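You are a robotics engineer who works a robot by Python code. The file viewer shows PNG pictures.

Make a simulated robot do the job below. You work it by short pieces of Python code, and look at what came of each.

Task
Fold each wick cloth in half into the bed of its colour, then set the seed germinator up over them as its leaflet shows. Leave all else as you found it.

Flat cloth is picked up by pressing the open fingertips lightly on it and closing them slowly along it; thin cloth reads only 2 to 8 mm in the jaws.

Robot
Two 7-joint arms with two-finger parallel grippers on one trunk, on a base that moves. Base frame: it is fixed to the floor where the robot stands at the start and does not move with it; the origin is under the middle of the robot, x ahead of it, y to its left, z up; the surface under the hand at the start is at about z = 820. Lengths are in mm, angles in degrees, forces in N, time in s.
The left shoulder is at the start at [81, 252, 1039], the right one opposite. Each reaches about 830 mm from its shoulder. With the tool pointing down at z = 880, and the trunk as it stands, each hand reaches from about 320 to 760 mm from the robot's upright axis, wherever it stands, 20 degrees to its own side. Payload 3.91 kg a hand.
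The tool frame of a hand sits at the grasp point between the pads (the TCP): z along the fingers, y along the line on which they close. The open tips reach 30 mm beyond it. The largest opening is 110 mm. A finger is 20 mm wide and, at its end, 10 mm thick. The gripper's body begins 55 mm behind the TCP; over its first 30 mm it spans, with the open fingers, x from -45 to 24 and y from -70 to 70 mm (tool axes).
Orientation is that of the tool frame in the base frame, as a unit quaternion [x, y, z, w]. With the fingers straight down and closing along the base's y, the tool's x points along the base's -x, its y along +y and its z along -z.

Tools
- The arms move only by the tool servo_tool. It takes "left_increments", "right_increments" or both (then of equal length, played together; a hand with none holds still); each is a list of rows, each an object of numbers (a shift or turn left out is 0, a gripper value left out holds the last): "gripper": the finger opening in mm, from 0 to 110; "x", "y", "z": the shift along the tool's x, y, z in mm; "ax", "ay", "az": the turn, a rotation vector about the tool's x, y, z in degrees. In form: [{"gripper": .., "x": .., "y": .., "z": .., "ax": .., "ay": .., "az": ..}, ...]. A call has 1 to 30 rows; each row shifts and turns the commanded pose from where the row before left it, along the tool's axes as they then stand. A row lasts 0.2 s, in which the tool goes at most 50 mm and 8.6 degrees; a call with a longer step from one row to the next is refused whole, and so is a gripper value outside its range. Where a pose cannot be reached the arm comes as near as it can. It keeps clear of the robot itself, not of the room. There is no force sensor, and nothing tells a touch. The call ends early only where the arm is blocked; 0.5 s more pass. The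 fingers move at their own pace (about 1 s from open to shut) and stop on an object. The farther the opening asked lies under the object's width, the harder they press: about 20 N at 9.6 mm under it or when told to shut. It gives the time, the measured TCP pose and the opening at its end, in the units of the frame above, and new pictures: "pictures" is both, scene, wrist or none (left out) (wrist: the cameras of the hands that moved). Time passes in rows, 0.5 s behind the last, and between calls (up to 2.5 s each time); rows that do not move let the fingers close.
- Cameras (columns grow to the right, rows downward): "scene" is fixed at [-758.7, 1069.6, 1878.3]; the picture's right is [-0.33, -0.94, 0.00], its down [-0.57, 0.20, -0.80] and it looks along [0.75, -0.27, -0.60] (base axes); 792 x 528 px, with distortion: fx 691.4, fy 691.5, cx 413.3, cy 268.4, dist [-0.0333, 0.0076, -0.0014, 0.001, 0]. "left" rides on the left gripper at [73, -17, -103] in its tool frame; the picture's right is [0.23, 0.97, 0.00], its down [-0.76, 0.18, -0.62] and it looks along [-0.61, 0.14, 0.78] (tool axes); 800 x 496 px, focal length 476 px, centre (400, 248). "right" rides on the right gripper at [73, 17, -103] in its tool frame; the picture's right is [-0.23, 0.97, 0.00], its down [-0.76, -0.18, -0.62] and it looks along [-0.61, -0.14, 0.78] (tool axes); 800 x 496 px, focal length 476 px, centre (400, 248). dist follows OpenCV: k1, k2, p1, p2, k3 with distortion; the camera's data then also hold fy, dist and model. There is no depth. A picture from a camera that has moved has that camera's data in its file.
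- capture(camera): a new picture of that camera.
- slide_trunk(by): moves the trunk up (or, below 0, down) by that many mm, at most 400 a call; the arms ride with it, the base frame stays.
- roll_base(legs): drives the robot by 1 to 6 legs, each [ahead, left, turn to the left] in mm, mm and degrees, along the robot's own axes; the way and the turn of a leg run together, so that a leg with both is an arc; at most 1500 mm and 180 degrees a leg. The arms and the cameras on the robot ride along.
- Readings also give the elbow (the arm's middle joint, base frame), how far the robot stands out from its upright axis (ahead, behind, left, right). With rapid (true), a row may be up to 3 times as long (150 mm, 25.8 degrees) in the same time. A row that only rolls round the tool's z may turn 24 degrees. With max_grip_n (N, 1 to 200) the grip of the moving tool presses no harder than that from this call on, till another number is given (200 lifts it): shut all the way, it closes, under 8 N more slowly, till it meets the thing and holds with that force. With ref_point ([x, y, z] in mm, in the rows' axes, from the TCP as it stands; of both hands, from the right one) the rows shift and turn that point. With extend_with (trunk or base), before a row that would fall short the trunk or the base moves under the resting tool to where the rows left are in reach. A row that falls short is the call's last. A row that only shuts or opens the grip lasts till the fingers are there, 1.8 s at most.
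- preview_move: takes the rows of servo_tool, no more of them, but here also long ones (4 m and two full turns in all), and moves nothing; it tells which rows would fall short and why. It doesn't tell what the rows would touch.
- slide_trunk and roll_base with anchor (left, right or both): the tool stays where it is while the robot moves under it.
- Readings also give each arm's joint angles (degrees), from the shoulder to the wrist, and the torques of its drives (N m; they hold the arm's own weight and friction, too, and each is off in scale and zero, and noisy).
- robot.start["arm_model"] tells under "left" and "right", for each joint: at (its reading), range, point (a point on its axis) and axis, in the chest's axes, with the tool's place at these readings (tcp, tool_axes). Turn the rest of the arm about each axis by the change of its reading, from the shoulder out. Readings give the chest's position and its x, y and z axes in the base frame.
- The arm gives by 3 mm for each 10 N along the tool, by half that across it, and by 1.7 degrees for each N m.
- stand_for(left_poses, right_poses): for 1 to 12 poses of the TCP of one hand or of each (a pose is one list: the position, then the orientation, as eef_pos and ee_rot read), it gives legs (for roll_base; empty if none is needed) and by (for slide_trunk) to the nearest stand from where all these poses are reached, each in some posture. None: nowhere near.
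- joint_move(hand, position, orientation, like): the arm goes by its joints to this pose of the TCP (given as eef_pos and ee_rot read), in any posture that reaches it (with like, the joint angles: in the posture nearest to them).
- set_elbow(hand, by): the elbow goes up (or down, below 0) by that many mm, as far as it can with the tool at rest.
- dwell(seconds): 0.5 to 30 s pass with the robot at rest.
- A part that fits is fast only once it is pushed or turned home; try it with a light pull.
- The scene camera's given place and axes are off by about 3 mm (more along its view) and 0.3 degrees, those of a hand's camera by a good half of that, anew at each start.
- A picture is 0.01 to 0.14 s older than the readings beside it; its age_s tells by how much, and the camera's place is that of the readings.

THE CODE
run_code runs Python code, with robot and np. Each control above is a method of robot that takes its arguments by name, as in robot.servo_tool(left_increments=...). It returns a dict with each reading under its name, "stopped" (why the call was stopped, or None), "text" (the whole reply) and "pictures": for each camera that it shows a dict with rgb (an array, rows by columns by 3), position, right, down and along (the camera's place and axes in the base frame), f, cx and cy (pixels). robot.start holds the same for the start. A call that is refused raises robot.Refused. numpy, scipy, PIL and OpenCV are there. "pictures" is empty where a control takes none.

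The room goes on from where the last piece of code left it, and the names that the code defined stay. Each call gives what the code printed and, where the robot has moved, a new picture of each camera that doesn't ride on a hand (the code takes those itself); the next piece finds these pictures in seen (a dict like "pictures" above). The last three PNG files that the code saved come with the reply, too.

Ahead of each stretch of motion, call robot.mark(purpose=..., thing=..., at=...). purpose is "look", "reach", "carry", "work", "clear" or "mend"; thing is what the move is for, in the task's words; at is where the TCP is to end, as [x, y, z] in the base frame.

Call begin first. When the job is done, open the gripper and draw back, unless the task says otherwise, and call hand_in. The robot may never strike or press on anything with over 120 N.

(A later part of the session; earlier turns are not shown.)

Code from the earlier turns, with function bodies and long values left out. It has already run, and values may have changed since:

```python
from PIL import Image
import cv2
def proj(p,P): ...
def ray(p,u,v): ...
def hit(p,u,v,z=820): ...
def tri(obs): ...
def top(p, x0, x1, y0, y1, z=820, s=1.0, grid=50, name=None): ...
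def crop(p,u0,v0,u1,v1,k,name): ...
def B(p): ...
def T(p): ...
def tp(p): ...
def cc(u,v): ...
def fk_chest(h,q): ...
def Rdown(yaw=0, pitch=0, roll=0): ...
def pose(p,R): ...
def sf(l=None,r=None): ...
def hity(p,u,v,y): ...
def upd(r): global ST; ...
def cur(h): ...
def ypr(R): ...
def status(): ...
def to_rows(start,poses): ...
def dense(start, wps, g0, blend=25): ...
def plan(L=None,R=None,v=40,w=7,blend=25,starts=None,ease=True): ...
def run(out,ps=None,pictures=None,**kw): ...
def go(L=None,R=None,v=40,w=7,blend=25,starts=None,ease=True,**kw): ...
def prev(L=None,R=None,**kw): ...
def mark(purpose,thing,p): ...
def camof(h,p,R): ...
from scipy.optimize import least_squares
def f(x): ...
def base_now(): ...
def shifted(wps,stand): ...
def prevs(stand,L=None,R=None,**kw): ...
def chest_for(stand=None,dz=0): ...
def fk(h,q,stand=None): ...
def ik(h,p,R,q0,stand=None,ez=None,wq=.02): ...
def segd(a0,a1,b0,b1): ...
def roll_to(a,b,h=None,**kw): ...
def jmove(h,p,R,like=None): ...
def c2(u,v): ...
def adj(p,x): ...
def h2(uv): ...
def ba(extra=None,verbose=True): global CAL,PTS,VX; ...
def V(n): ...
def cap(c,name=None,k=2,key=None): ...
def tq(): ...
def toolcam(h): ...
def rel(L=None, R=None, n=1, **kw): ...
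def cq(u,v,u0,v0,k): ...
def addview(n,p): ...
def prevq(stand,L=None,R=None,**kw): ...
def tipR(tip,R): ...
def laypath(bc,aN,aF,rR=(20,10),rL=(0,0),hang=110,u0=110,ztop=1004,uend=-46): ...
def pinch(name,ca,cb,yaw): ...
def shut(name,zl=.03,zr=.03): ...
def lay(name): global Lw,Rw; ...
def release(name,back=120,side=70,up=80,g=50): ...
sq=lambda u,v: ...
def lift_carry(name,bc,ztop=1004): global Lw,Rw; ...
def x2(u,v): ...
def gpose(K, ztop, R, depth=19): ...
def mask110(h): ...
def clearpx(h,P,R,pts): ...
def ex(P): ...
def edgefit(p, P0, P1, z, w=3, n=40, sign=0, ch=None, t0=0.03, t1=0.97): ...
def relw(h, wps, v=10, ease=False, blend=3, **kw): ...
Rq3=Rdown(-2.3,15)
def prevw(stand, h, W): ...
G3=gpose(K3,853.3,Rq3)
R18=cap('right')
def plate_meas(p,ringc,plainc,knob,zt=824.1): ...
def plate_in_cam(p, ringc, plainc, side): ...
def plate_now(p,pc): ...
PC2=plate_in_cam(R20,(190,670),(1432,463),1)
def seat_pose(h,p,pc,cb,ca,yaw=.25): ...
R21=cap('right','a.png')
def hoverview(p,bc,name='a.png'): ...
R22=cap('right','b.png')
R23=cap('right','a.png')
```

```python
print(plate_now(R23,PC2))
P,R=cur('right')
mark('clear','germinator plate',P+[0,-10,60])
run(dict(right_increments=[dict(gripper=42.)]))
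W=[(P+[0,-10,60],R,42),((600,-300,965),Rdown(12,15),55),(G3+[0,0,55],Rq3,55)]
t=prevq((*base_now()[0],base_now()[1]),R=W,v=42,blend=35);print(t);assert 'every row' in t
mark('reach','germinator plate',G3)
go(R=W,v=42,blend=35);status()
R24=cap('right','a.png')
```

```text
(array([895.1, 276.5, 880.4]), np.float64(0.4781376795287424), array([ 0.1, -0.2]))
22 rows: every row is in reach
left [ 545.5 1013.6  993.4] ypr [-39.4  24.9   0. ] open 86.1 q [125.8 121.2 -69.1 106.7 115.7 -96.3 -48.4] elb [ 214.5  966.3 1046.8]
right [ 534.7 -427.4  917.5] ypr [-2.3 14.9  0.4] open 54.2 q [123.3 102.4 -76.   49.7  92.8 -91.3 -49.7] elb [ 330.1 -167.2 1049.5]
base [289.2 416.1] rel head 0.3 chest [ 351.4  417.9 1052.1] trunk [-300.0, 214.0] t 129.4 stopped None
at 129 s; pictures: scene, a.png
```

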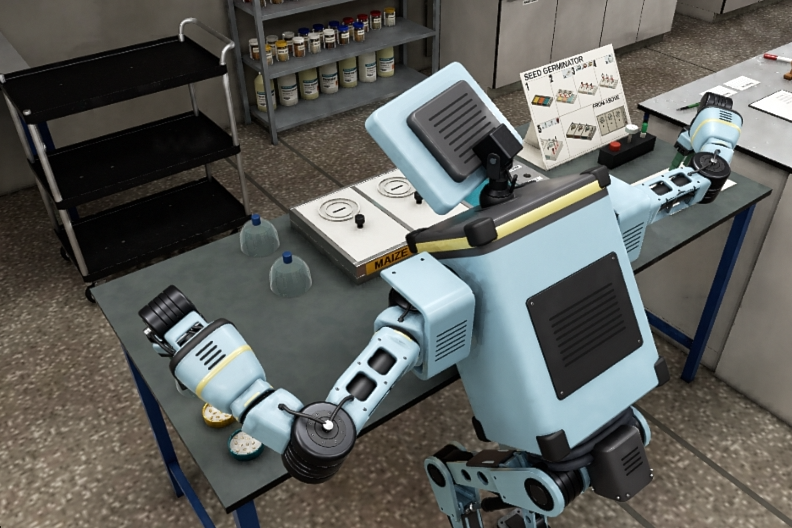

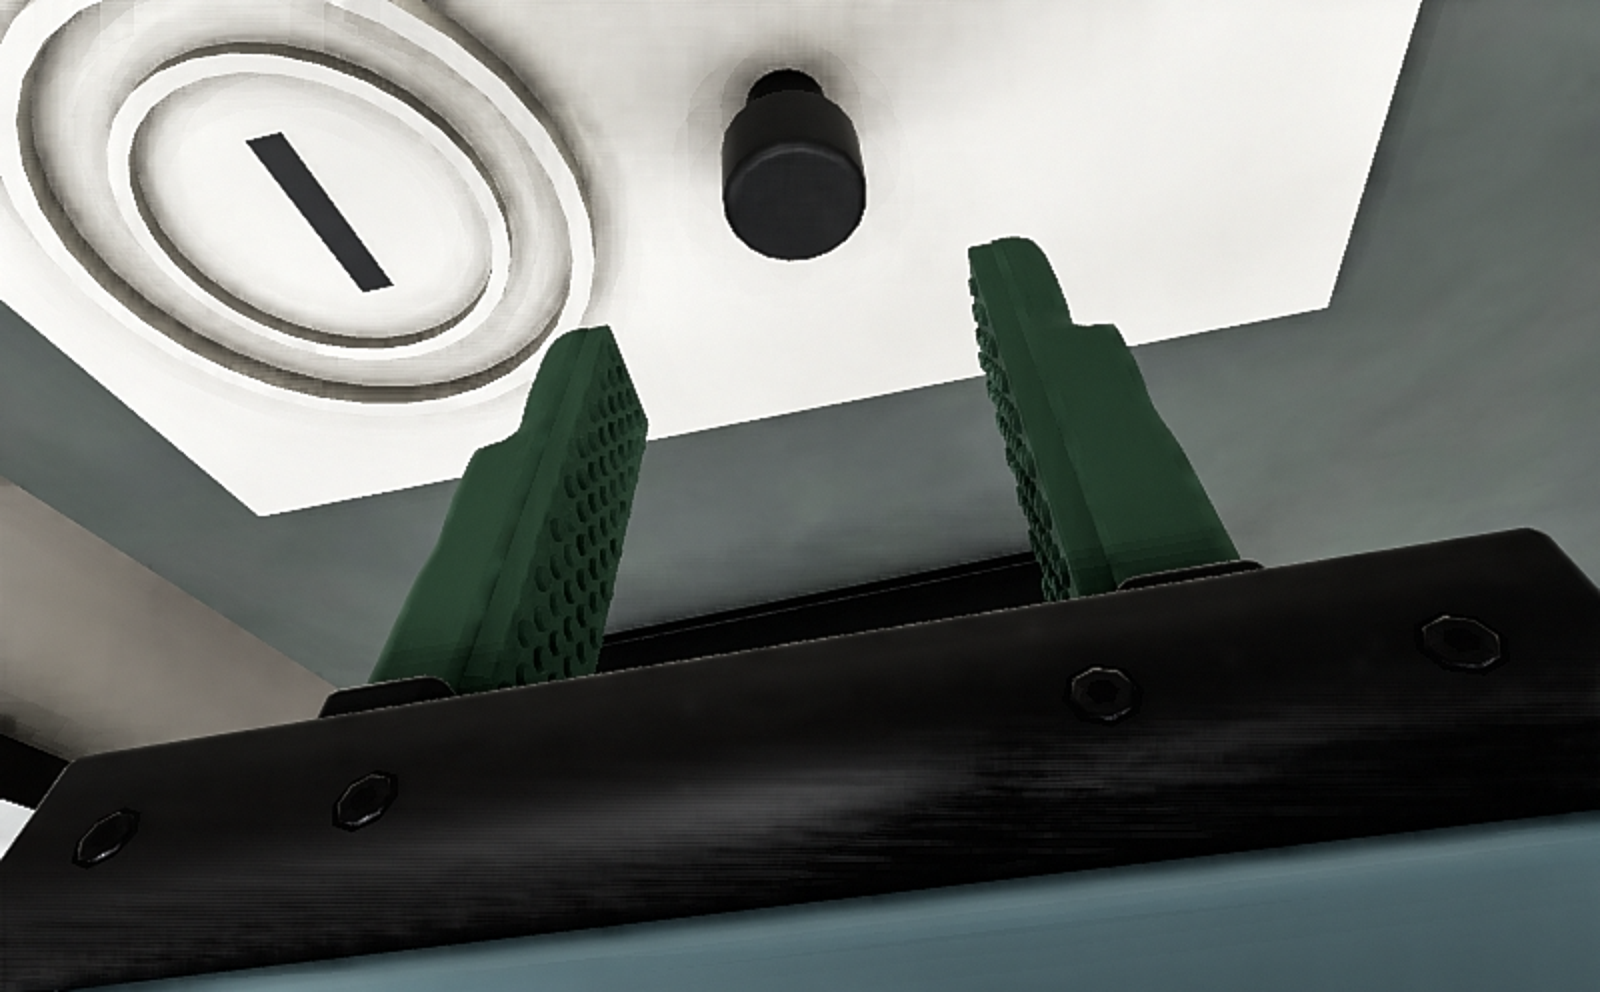

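```python
K3,y3=plate_meas(R24,(259,517),(1329,307),(794,200))
Rq3=Rdown(y3+90,15);G3=gpose(K3,853.3,Rq3)
go(R=[(G3+[0,0,22],Rq3,46),(G3,Rq3,42)],v=18)
run(dict(right_increments=[dict(gripper=0.)]))
status();tq()
R25=cap('right','a.png')
```

```text
corners [ 621.1 -610.9  824.1] [ 634.1 -310.2  824.1] len 301.0 yaw -92.46 knob [ 541.5 -427.   853.3]
left [ 545.6 1013.7  993.4] ypr [-39.4  24.9   0. ] open 86.1 q [125.8 121.2 -69.1 106.7 115.7 -96.3 -48.4] elb [ 214.5  966.3 1046.8]
right [ 536.8 -425.8  862.3] ypr [-2.6 14.9 -0. ] open 25.6 q [122.7 103.9 -88.6  52.2 100.9 -80.8 -49.7] elb [ 321.  -163.8 1043.5]
base [289.2 416.1] rel head 0.3 chest [ 351.4  418.1 1052.1] trunk [-300.0, 214.0] t 131.3 stopped None
left tq [-1.84, -0.31, 10.53, -0.27, 0.4, 0.47, 0.01]
right tq [0.5, 1.38, 6.4, 0.28, 0.1, 0.38, 0.29]
at 131 s; pictures: scene, a.png
```

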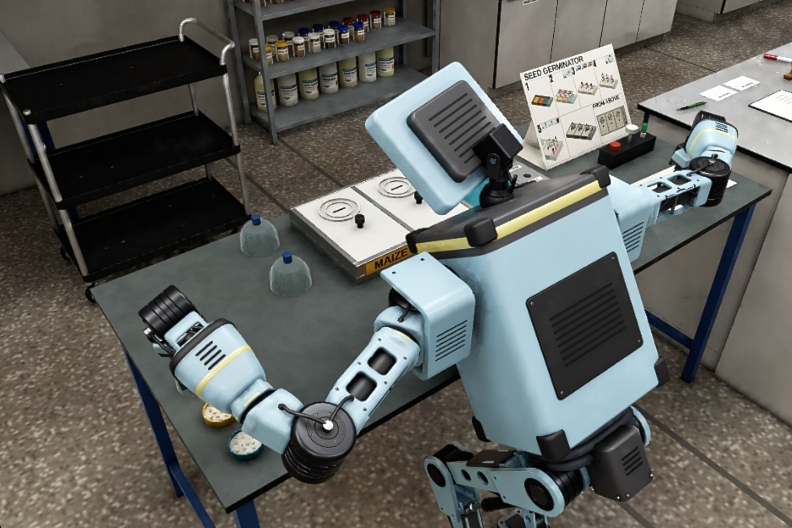

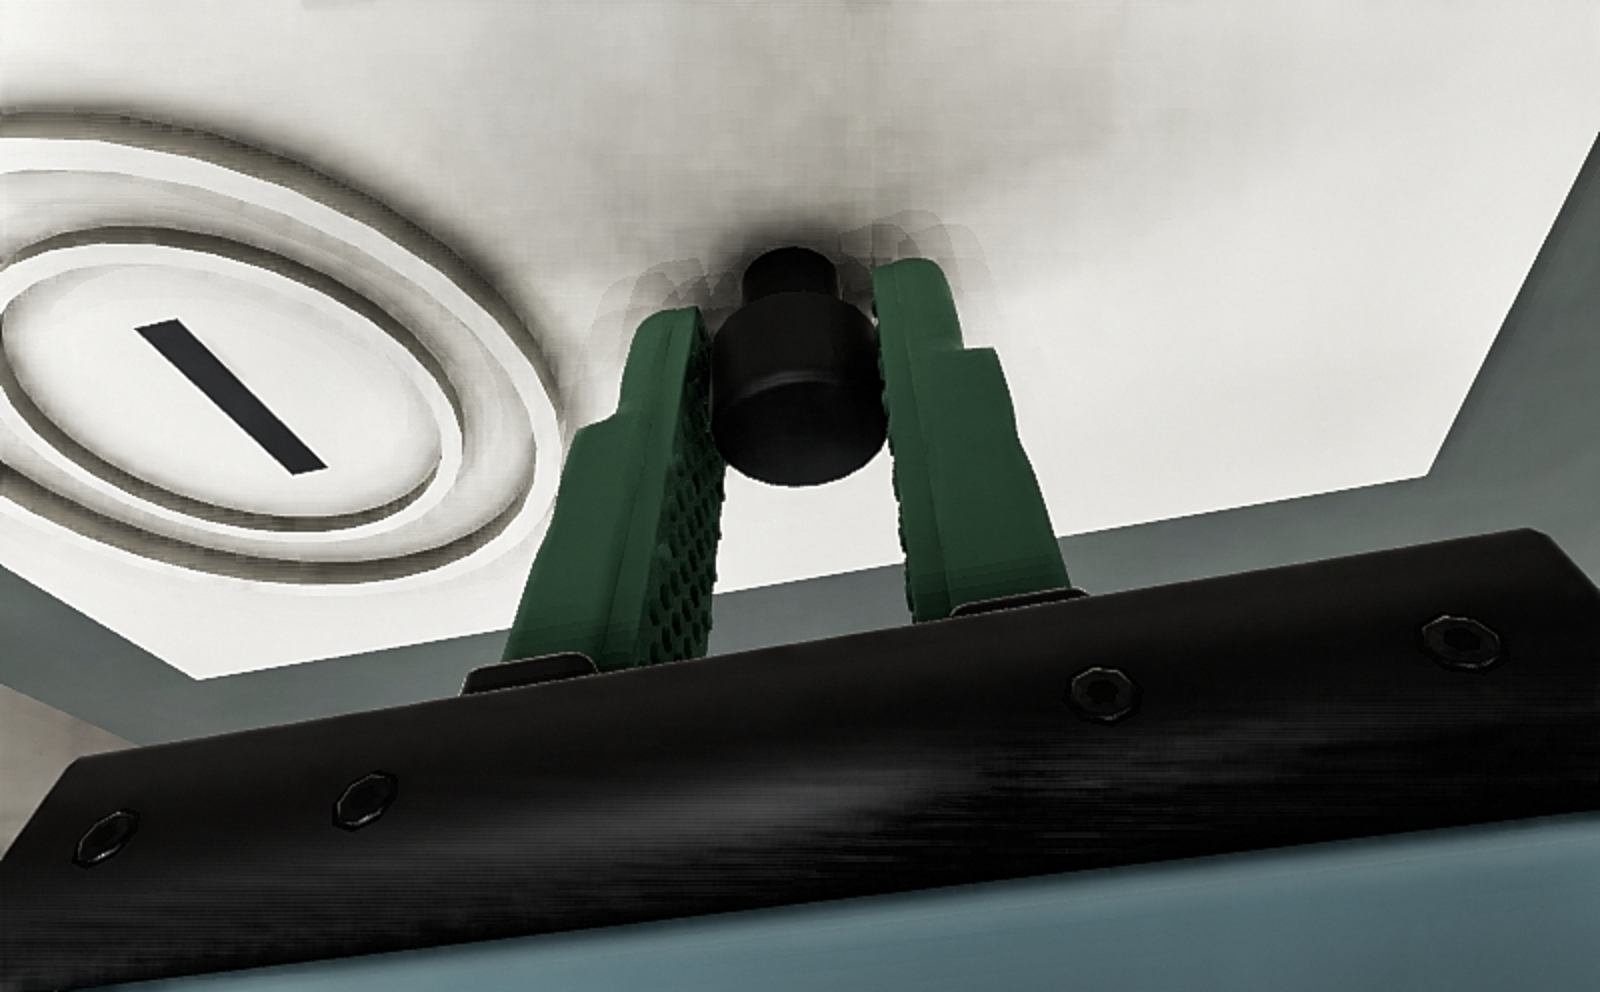

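```python
PC3=plate_in_cam(R25,(198,680),(1427,475),1)
SP,SR=seat_pose('right',R25,PC3,85.3,896.0,.35);print(SP,ypr(SR))
P,R=cur('right')
W=[(P+[0,0,90],R),((640,-120,960),Rdown(25,15)),((845,72,960),Rdown(ypr(SR)[0]-5,15)),(SP+[0,0,28],SR),(SP+[0,0,9],SR)]
out,ps=plan(R=W,v=34,w=6.5,blend=35)
c0=PC3[3];y0=np.radians(plate_now(R25,PC3)[1]);ex_=np.array([np.cos(y0),np.sin(y0),0]);ey_=np.array([-np.sin(y0),np.cos(y0),0])
pts=np.array([c0+ex_*u+ey_*v for u in np.linspace(-151,151,13) for v in(-88,0,88)]);loc=(pts-P)@R
def boxd(Q,a0,a1,b0,b1): return np.hypot(np.maximum(0,np.maximum(a0-Q[:,0],Q[:,0]-a1)),np.maximum(0,np.maximum(b0-Q[:,1],Q[:,1]-b1))).min()
D=np.array([[boxd(Q,725,790,-575,-360),boxd(Q,840,1060,-630,-198),Q[:,0].min(),boxd(Q,850,878,261,289)] for Q in[loc@x[1].T+x[0] for x in ps['right']]]);print(D.min(0))
t=prevq((*base_now()[0],base_now()[1]),R=W,v=34,w=6.5,blend=35);print(t);assert 'every row' in t and D.min(0)[:2].min()>40
mark('carry','germinator plate',SP)
go(R=W,v=34,w=6.5,blend=35);status();tq()
R26=cap('right','b.png');print(plate_now(R26,PC3));hoverview(R26,84)
```

```text
plate centre [ 540.9 -458.5  823.6] yaw -92.41
[863.6  79.7 917.9] [90.1 14.9 -0. ]
[  0.    0.4 446.6  87.9]
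24 rows: every row is in reach
Traceback (most recent call last):
  File "code64", line 11, in <module>
    t=prevq((*base_now()[0],base_now()[1]),R=W,v=34,w=6.5,blend=35);print(t);assert 'every row' in t and D.min(0)[:2].min()>40
                                                                                    ^^^^^^^^^^^^^^^^^^^^^^^^^^^^^^^^^^^^^^^^^^
AssertionError
at 131 s; pictures: scene
```

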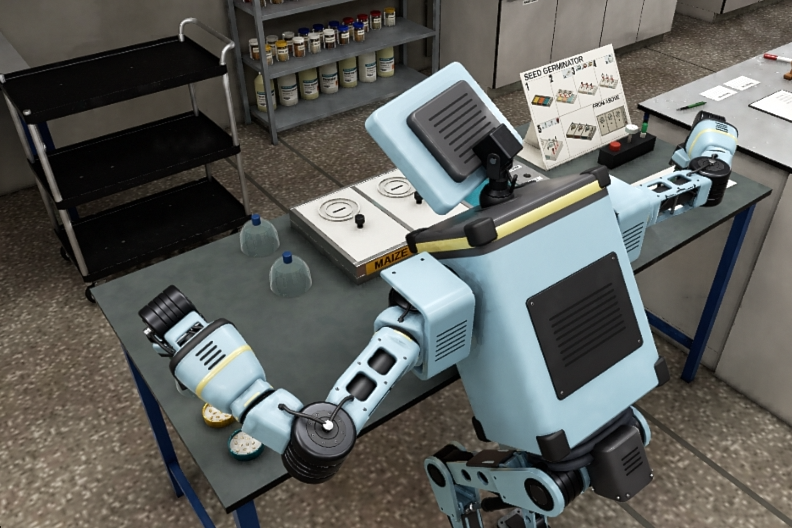

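```python
W=[(P+[0,0,90],R),((630,-30,960),Rdown(10,15)),((845,76,960),Rdown(ypr(SR)[0]-5,15)),(SP+[0,0,28],SR),(SP+[0,0,9],SR)]
out,ps=plan(R=W,v=36,w=6.5,blend=45)
D=np.array([[boxd(Q,725,790,-575,-360),boxd(Q,840,1060,-630,-198),Q[:,0].min(),boxd(Q,850,878,261,289)] for Q in[loc@x[1].T+x[0] for x in ps['right']]]);print(D.min(0))
t=prevq((*base_now()[0],base_now()[1]),R=W,v=36,w=6.5,blend=45);print(t);assert 'every row' in t and D.min(0)[:2].min()>35
mark('carry','germinator plate',SP)
go(R=W,v=36,w=6.5,blend=45);status();tq()
R26=cap('right','b.png');print(plate_now(R26,PC3));hoverview(R26,84)
```

```text
[ 21.5  42.6 446.6  87.9]
28 rows: every row is in reach
Traceback (most recent call last):
  File "code65", line 5, in <module>
    t=prevq((*base_now()[0],base_now()[1]),R=W,v=36,w=6.5,blend=45);print(t);assert 'every row' in t and D.min(0)[:2].min()>35
                                                                                    ^^^^^^^^^^^^^^^^^^^^^^^^^^^^^^^^^^^^^^^^^^
AssertionError
at 131 s; pictures: scene
```

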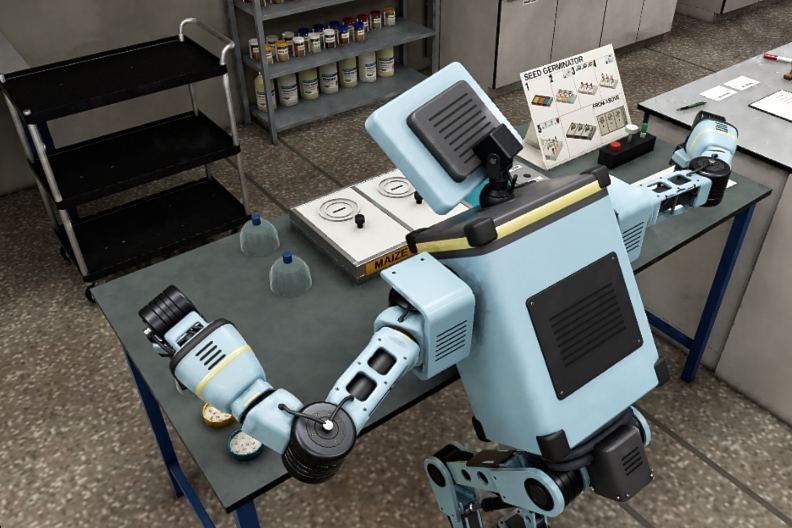

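```python
W=[(P+[0,0,90],R),((620,-30,960),Rdown(4,15)),((840,76,960),Rdown(ypr(SR)[0]-5,15)),(SP+[0,0,28],SR),(SP+[0,0,9],SR)]
out,ps=plan(R=W,v=36,w=6.5,blend=45)
D=np.array([[boxd(Q,725,790,-575,-360),boxd(Q,840,1060,-630,-198),Q[:,0].min(),boxd(Q,850,878,261,289)] for Q in[loc@x[1].T+x[0] for x in ps['right']]]);print(D.min(0))
t=prevq((*base_now()[0],base_now()[1]),R=W,v=36,w=6.5,blend=45);print(t);assert 'every row' in t and D.min(0)[:2].min()>25
mark('carry','germinator plate',SP)
go(R=W,v=36,w=6.5,blend=45);status();tq()
R26=cap('right','b.png');print(plate_now(R26,PC3));hoverview(R26,84)
```

```text
[ 36.5  46.6 446.6  87.9]
29 rows: every row is in reach
left [ 545.7 1013.4  993.5] ypr [-39.4  24.9   0. ] open 86.1 q [125.8 121.1 -68.3 106.5 115.9 -96.9 -48.2] elb [ 218.9  968.  1040.9]
right [864.1  78.7 924.6] ypr [90.1 14.5 -0.1] open 25.5 q [120.5  54.3 -72.6  83.8  99.1 -97.1 -58.7] elb [ 587.6  -91.  1034.2]
base [289.2 416.1] rel head 0.3 chest [ 350.5  417.8 1048.5] trunk [-300.0, 214.0] t 137.6 stopped None
left tq [-1.63, -0.14, 10.36, -0.39, 0.38, 0.52, 0.01]
right tq [17.36, 1.38, 8.83, 0.8, 0.29, 0.63, 0.26]
(array([896. ,  84.6, 887.2]), np.float64(0.46698940032027625), array([ 0. , -0.3]))
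cam [ 848.1  -16.8 1007.4]
at 138 s; pictures: scene, b.png, a.png
```

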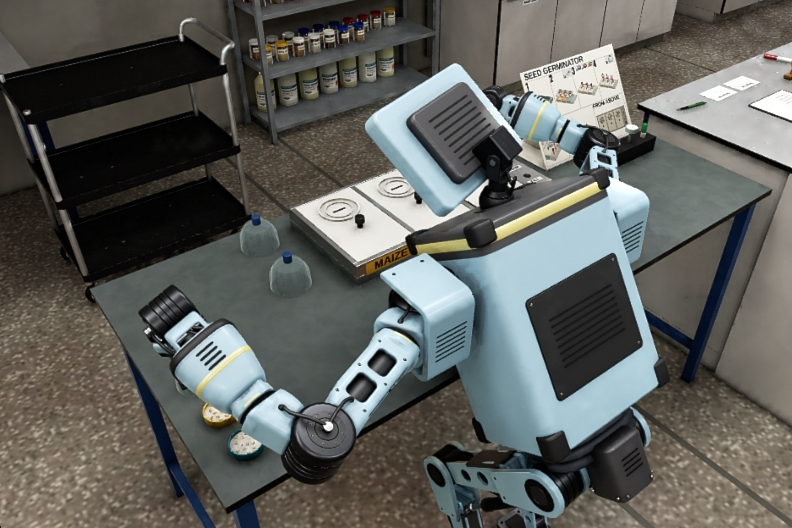

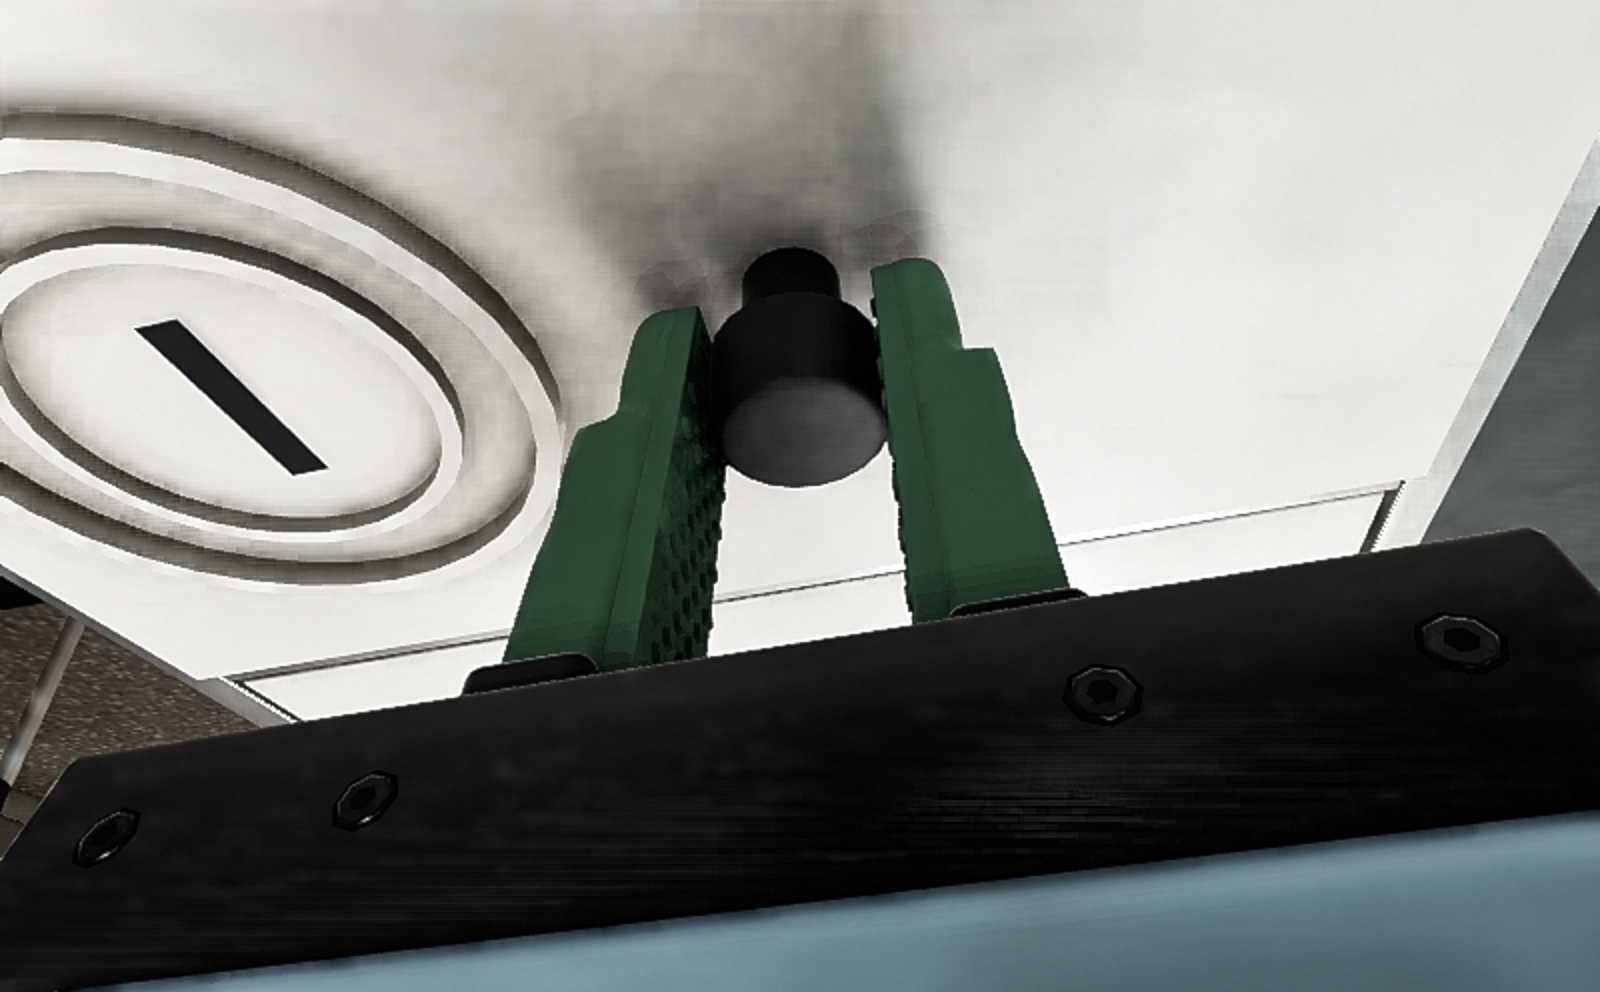

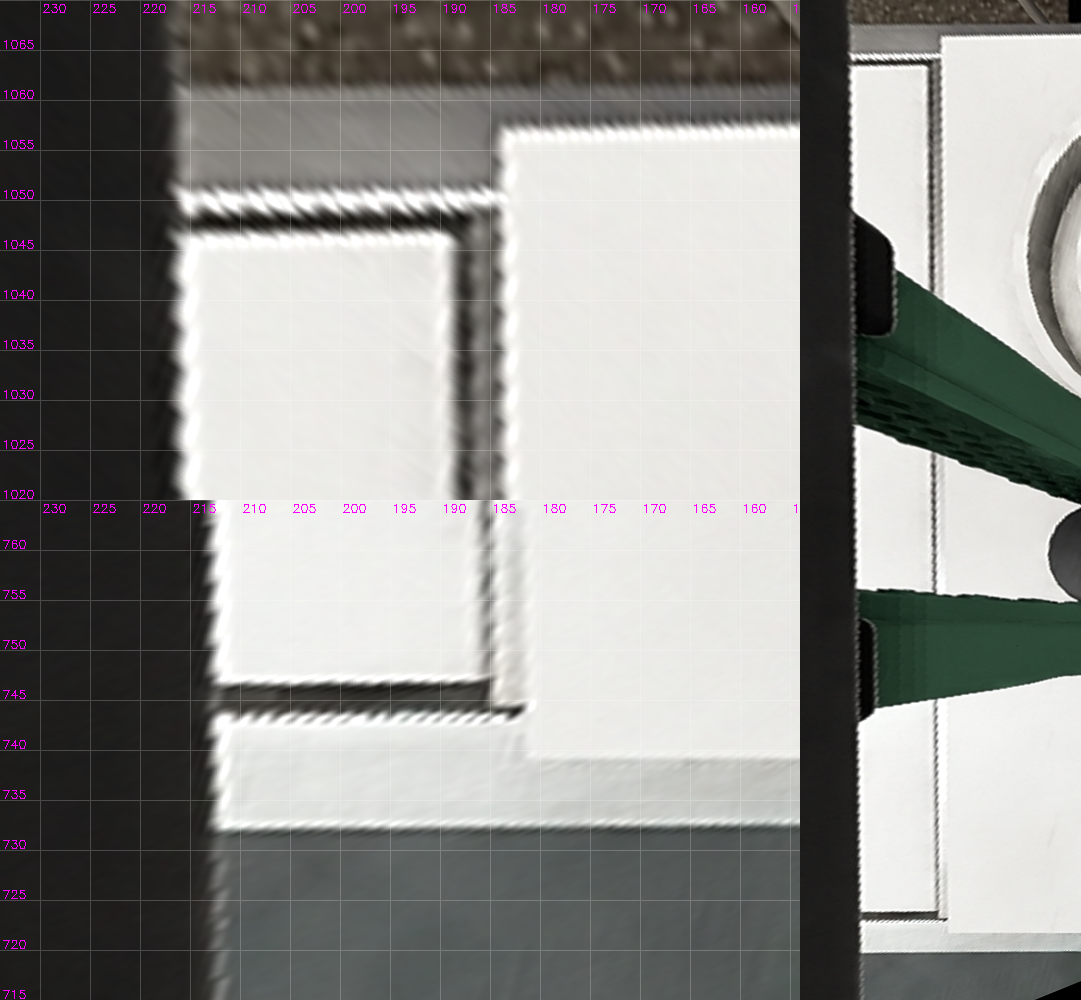

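```python
relw('right',[((.8,-.5,-2),-.1),((.8,-.5,-9),-.1)],v=3.2,blend=1)
status();tq()
R27=cap('right','a.png');print(plate_now(R27,PC3))
```

```text
left [ 545.6 1013.6  993.4] ypr [-39.4  24.9   0. ] open 86.1 q [125.8 121.1 -68.3 106.5 115.9 -96.9 -48.2] elb [ 218.9  968.  1040.9]
right [866.1  79.7 917.6] ypr [90.1 14.6 -0. ] open 25.5 q [119.6  54.3 -72.6  83.7  98.7 -96.2 -59.1] elb [ 588.7  -88.4 1031.6]
base [289.2 416.1] rel head 0.3 chest [ 350.5  417.9 1048.5] trunk [-300.0, 214.0] t 138.5 stopped None
left tq [-2.0, -0.22, 10.38, -0.32, 0.39, 0.5, 0.03]
right tq [16.57, 1.25, 7.94, 0.45, 0.15, 0.36, 0.22]
(array([895.8,  83.2, 880. ]), np.float64(0.43101440459477247), array([-0. , -0.2]))
at 138 s; pictures: scene, a.png
```

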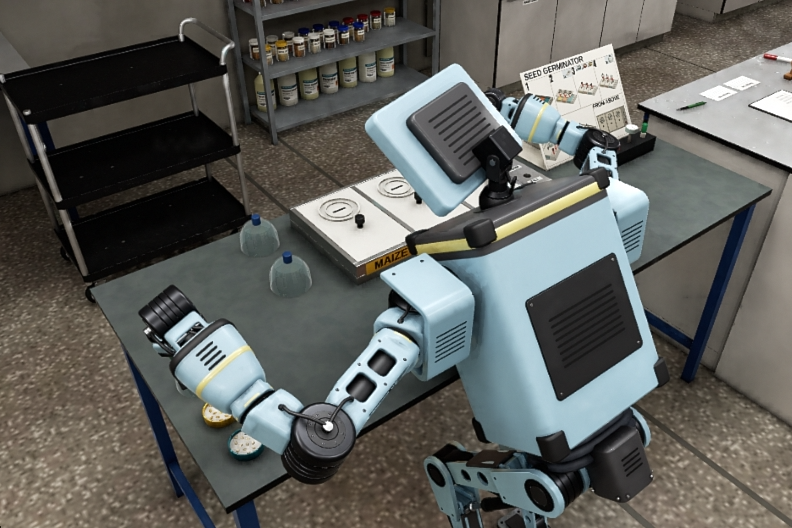

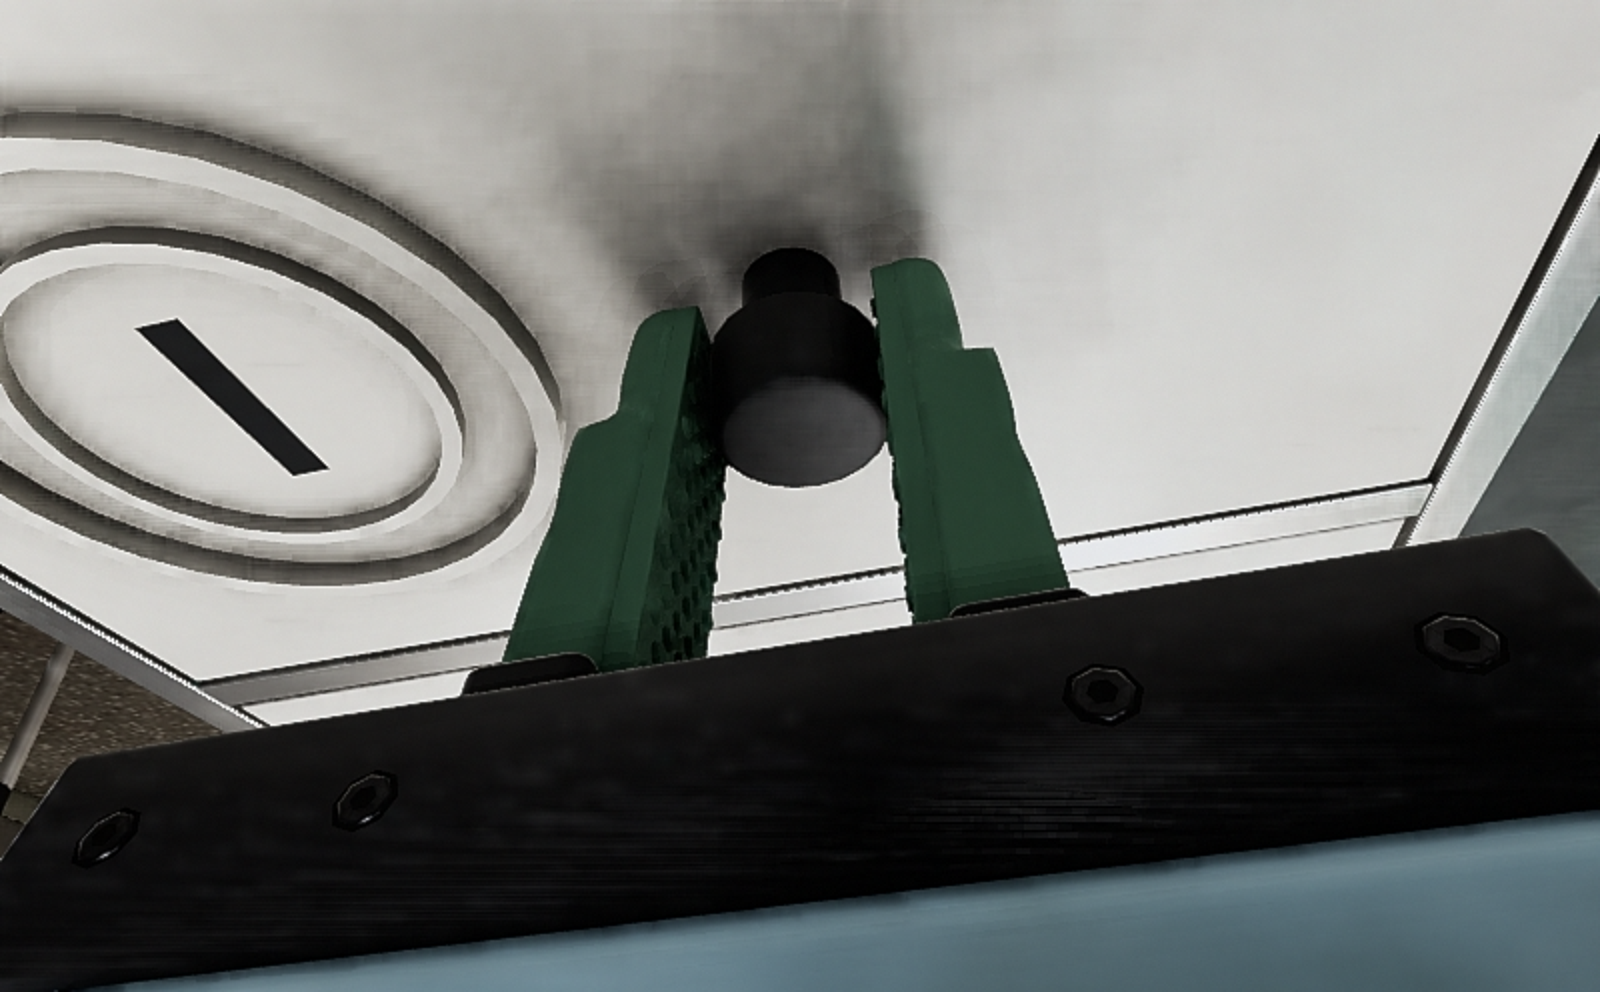

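```python
def circ(c,r,z,n=120):
    t=np.linspace(0,2*np.pi,n);return np.c_[c[0]+r*np.cos(t),c[1]+r*np.sin(t),np.full(n,z)]
def overlay(p,curves,box,k,name=None):
    u0,v0,u1,v1=box;im=cv2.resize(p['rgb'][v0:v1,u0:u1],None,fx=k,fy=k,interpolation=cv2.INTER_CUBIC)
    for P,col in curves:
        uv=(proj(p,P)-[u0,v0]+.5)*k-.5
        for x,y in uv: cv2.circle(im,(int(round(x)),int(round(y))),1,col,-1)
    if name: Image.fromarray(im).save(name)
    return im
p=V('L14');c=np.mean([hit(p,*h2(uv),824.1) for uv in[(1323,110),(1358,119),(1237,274),(1206,267)]],0)
def rad(p,c,uv,z): return np.linalg.norm(hit(p,*h2(uv),z)[:2]-c[:2])
print('inner floor far',[rad(p,c,uv,824.1) for uv in[(1220,320),(1400,245),(1130,292)]])
overlay(p,[(circ(c,34.5,824.1),(255,0,0)),(circ(c,34.5,828.1),(0,160,0)),(circ(c,38,828.1),(0,0,255)),(circ(c,52,824.1),(255,0,0)),(circ(c,52,830.1),(0,160,0)),(circ(c,56,830.1),(0,0,255))],(490,0,800,210),5,'a.png');
```

```text
inner floor far [np.float64(34.22596975653726), np.float64(32.423178212122025), np.float64(35.24508887600837)]
at 138 s; pictures: a.png
```

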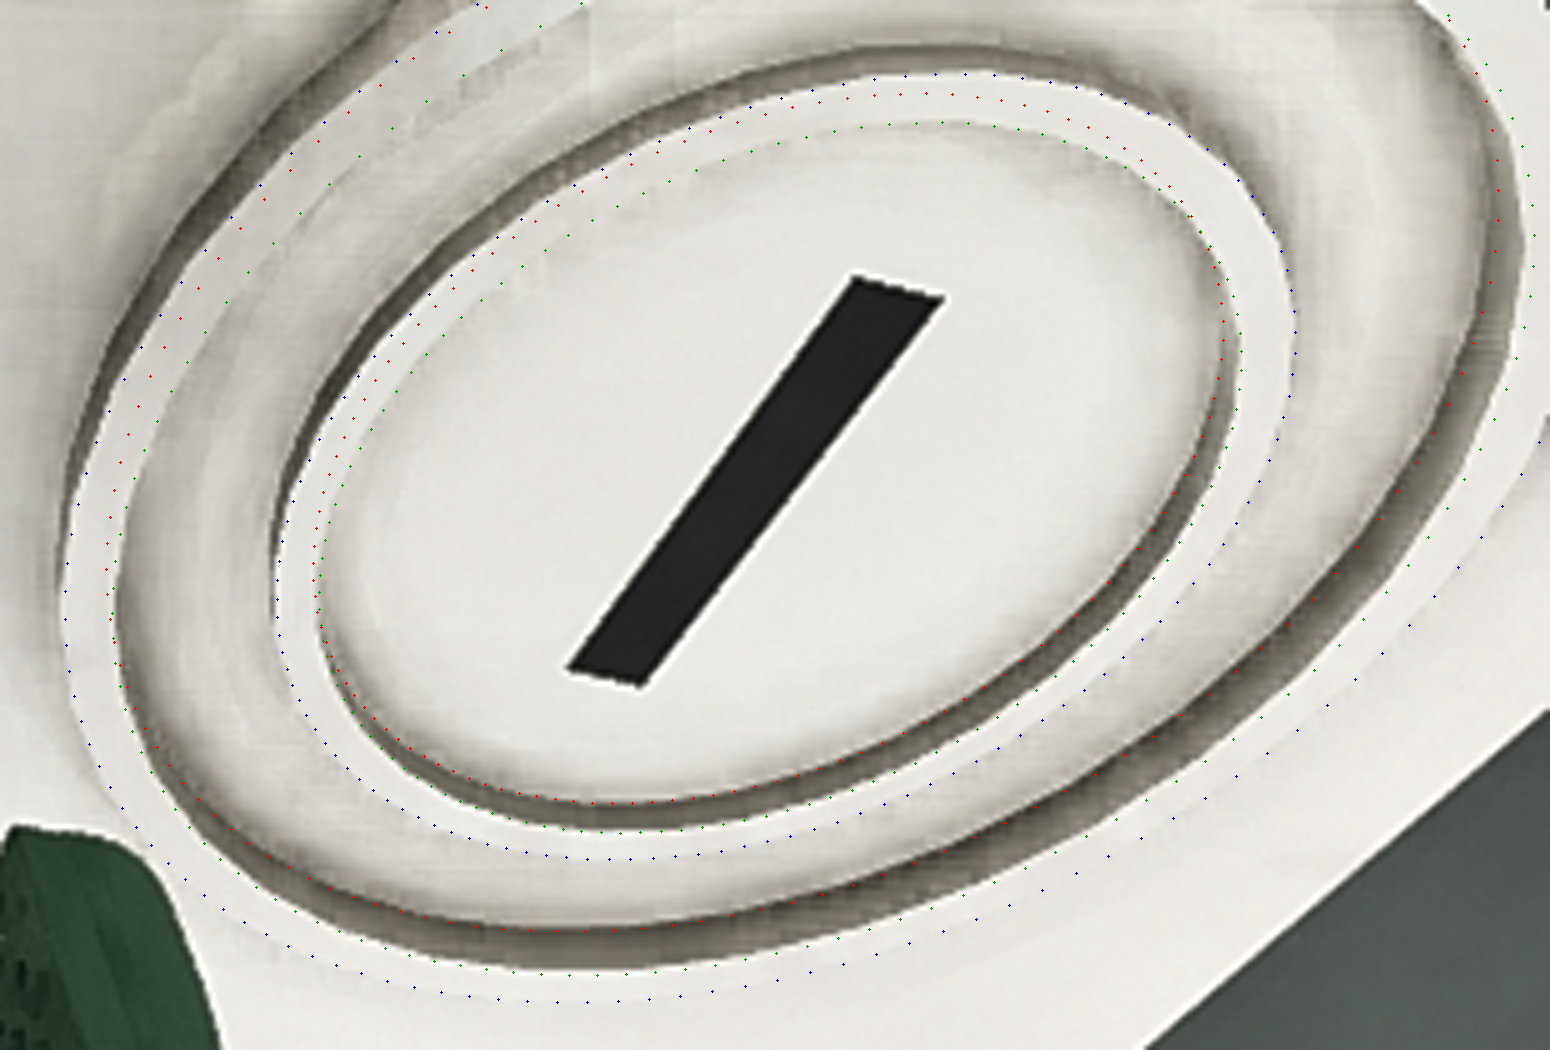

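```python
def dishpose(c,R,zb,up=0):
    zt=R[:,2];hdir=np.array([zt[0],zt[1],0]);hdir/=np.linalg.norm(hdir)
    return np.array([c[0],c[1],zb+10+up])+2.5*hdir-30*zt
RdR=Rdown(100,25);RdL=Rdown(-40,25)
DO=np.array([431.5,-43]);DY=np.array([555.,1008]);DT=np.array([453.5,1001.5])
P,R=cur('right');pl,Rl=cur('left')
WR=[(P+[0,-10,55],R,42),((560,-60,950),Rdown(98,22),86),(dishpose(DO,RdR,820.5,35),RdR,86)]
hl=dishpose(DY,RdL,820.5,35)
WL=[(pl+(hl-pl)*.1,Rl,86),(pl+(hl-pl)*.65,RdL,86),(hl,RdL,86)]
t=prevq((*base_now()[0],base_now()[1]),L=WL,R=WR,v=40,blend=30);print(t);assert 'every row' in t
mark('clear','germinator plate',WR[0][0])
run(dict(right_increments=[dict(gripper=42.)]))
mark('reach','orange seed dish',dishpose(DO,RdR,820.5))
go(L=WL,R=WR,v=40,blend=30);status()
L28=cap('left','a.png');R28=cap('right','b.png')
```

```text
15 rows: every row is in reach
left [ 546.9 1015.9  890.9] ypr [-40.1  25.2  -0. ] open 86.1 q [127.5 125.2 -87.2 110.4 110.6 -82.  -55.5] elb [ 197.3  958.3 1026.9]
right [431.9 -50.8 892.1] ypr [100.1  25.2   0. ] open 85.6 q [ 122.2  138.2  -84.4  134.   118.7  -98.3 -101.5] elb [ 142.   -78.7 1045.9]
base [289.3 416. ] rel head 0.3 chest [ 352.8  417.8 1049.8] trunk [-300.0, 214.0] t 142.5 stopped None
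at 142 s; pictures: scene, a.png, b.png
```

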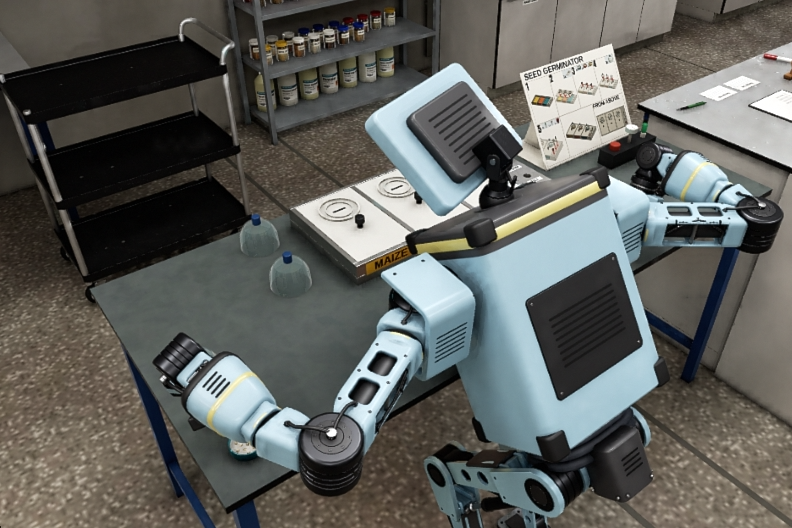

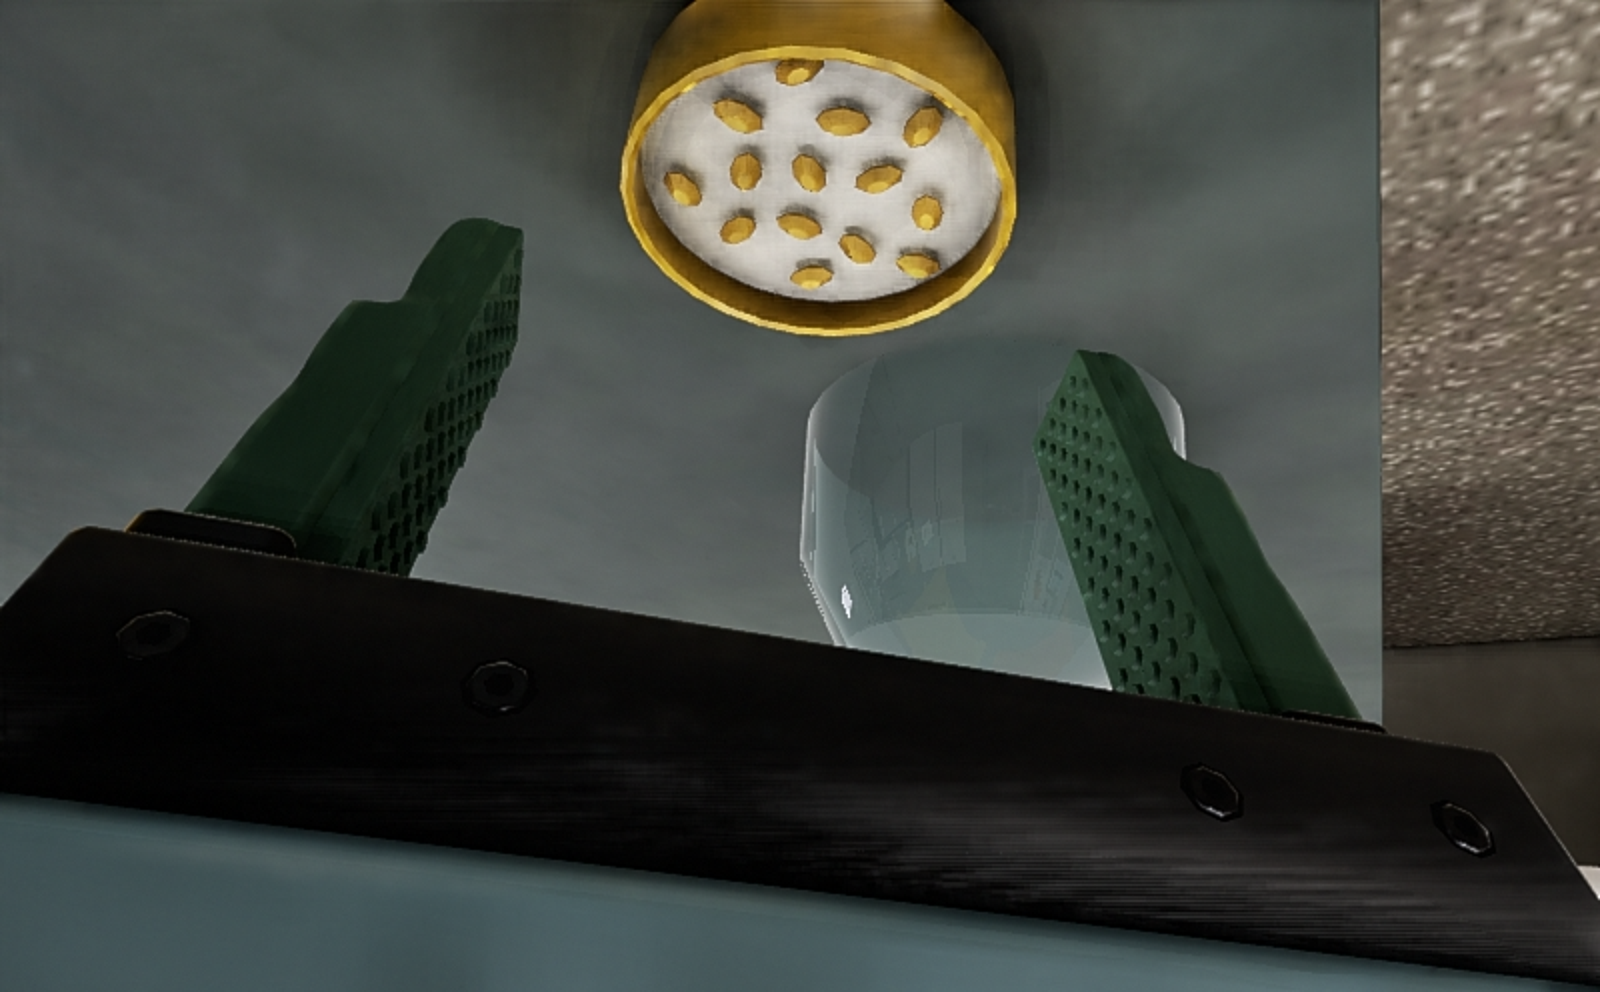

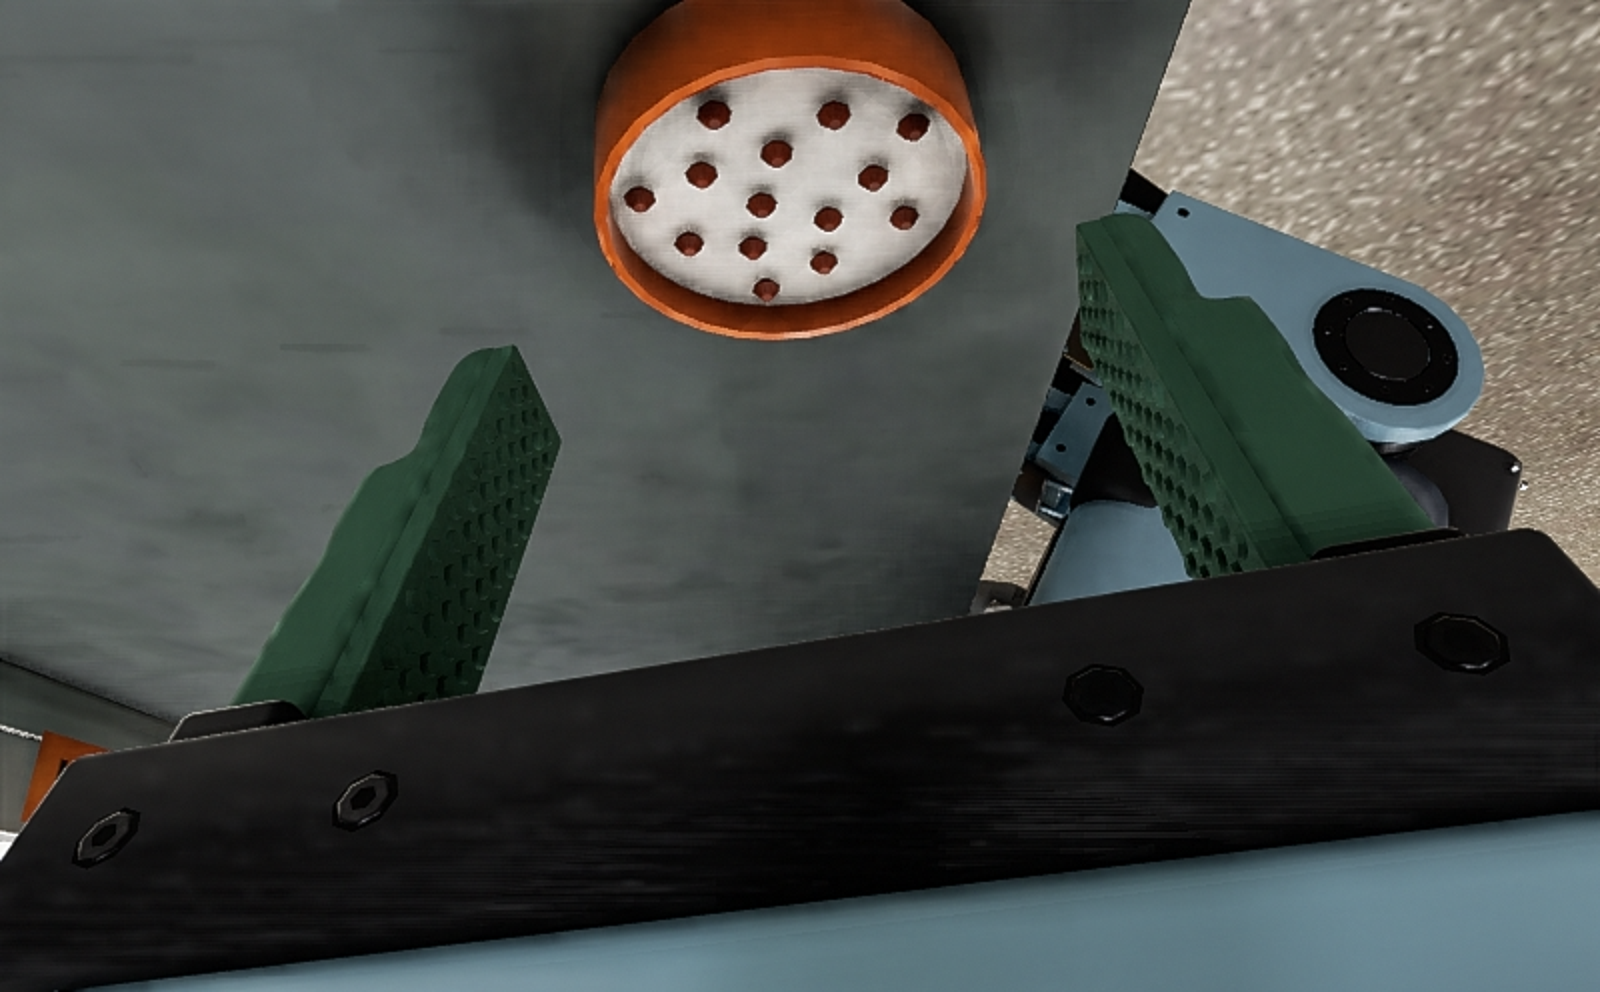

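```python
def cfit(p,uvs,z,r=None):
    Q=np.array([hit(p,*h2(uv),z)[:2] for uv in uvs])
    s=least_squares(lambda x:np.linalg.norm(Q-x[:2],axis=1)-(x[2] if r is None else r),[*Q.mean(0),30]);return s.x,np.abs(s.fun).max()
UY=[(620,190),(632,135),(690,75),(800,45),(900,62),(985,122),(1017,200),(993,275),(925,320),(830,336),(730,314),(650,255)]
UO=[(594,215),(612,150),(690,85),(810,54),(905,72),(968,122),(987,190),(960,265),(880,322),(770,340),(680,321),(612,270)]
for z in(838,839,840,841):
    print(z,cfit(L28,UY,z),cfit(R28,UO,z))
```

```text
838 (array([ 554.7, 1007. ,   33.6]), np.float64(0.3326729961405306)) (array([428.8, -32.9,  34.5]), np.float64(0.6415015536757238))
839 (array([ 553.8, 1007.6,   33.3]), np.float64(0.3298018112571057)) (array([428.9, -34. ,  34.3]), np.float64(0.6360710306207196))
840 (array([ 552.9, 1008.1,   33. ]), np.float64(0.32693062636826653)) (array([428.9, -35.1,  34. ]), np.float64(0.6306405141863252))
841 (array([ 551.9, 1008.7,   32.7]), np.float64(0.3240594413649234)) (array([429. , -36.2,  33.7]), np.float64(0.6252099952104828))
at 142 s; pictures: none, as the robot has not moved
```

```python
DY=np.array([552.,1008.6]);DO=np.array([429.,-37.5])
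gl=dishpose(DY,RdL,821.5);gr=dishpose(DO,RdR,821.5)
go(L=[(gl+[0,0,20],RdL,84),(gl,RdL,80)],R=[(gr+[0,0,20],RdR,84),(gr,RdR,80)],v=14)
run(dict(left_increments=[dict(gripper=50.)],right_increments=[dict(gripper=50.)]))
status();tq()
L29=cap('left','a.png');R29=cap('right','b.png')
```

```text
left [ 544.1 1014.   858.7] ypr [-40.1  25.2  -0. ] open 64.4 q [127.1 126.1 -92.6 111.  109.2 -77.1 -57.7] elb [ 194.9  953.8 1025.4]
right [431.7 -47.3 858.5] ypr [99.8 24.9 -0.2] open 64.5 q [ 122.1  138.7  -91.2  134.9  113.5  -93.3 -103.2] elb [ 140.1  -77.9 1043.5]
base [289.2 416.1] rel head 0.3 chest [ 352.8  417.8 1049.8] trunk [-300.0, 214.0] t 144.2 stopped None
left tq [-2.57, -0.54, 11.17, 0.23, 0.38, 0.34, 0.02]
right tq [-5.32, 0.39, 6.16, -0.24, 0.34, 0.16, 0.24]
at 144 s; pictures: scene, a.png, b.png
```

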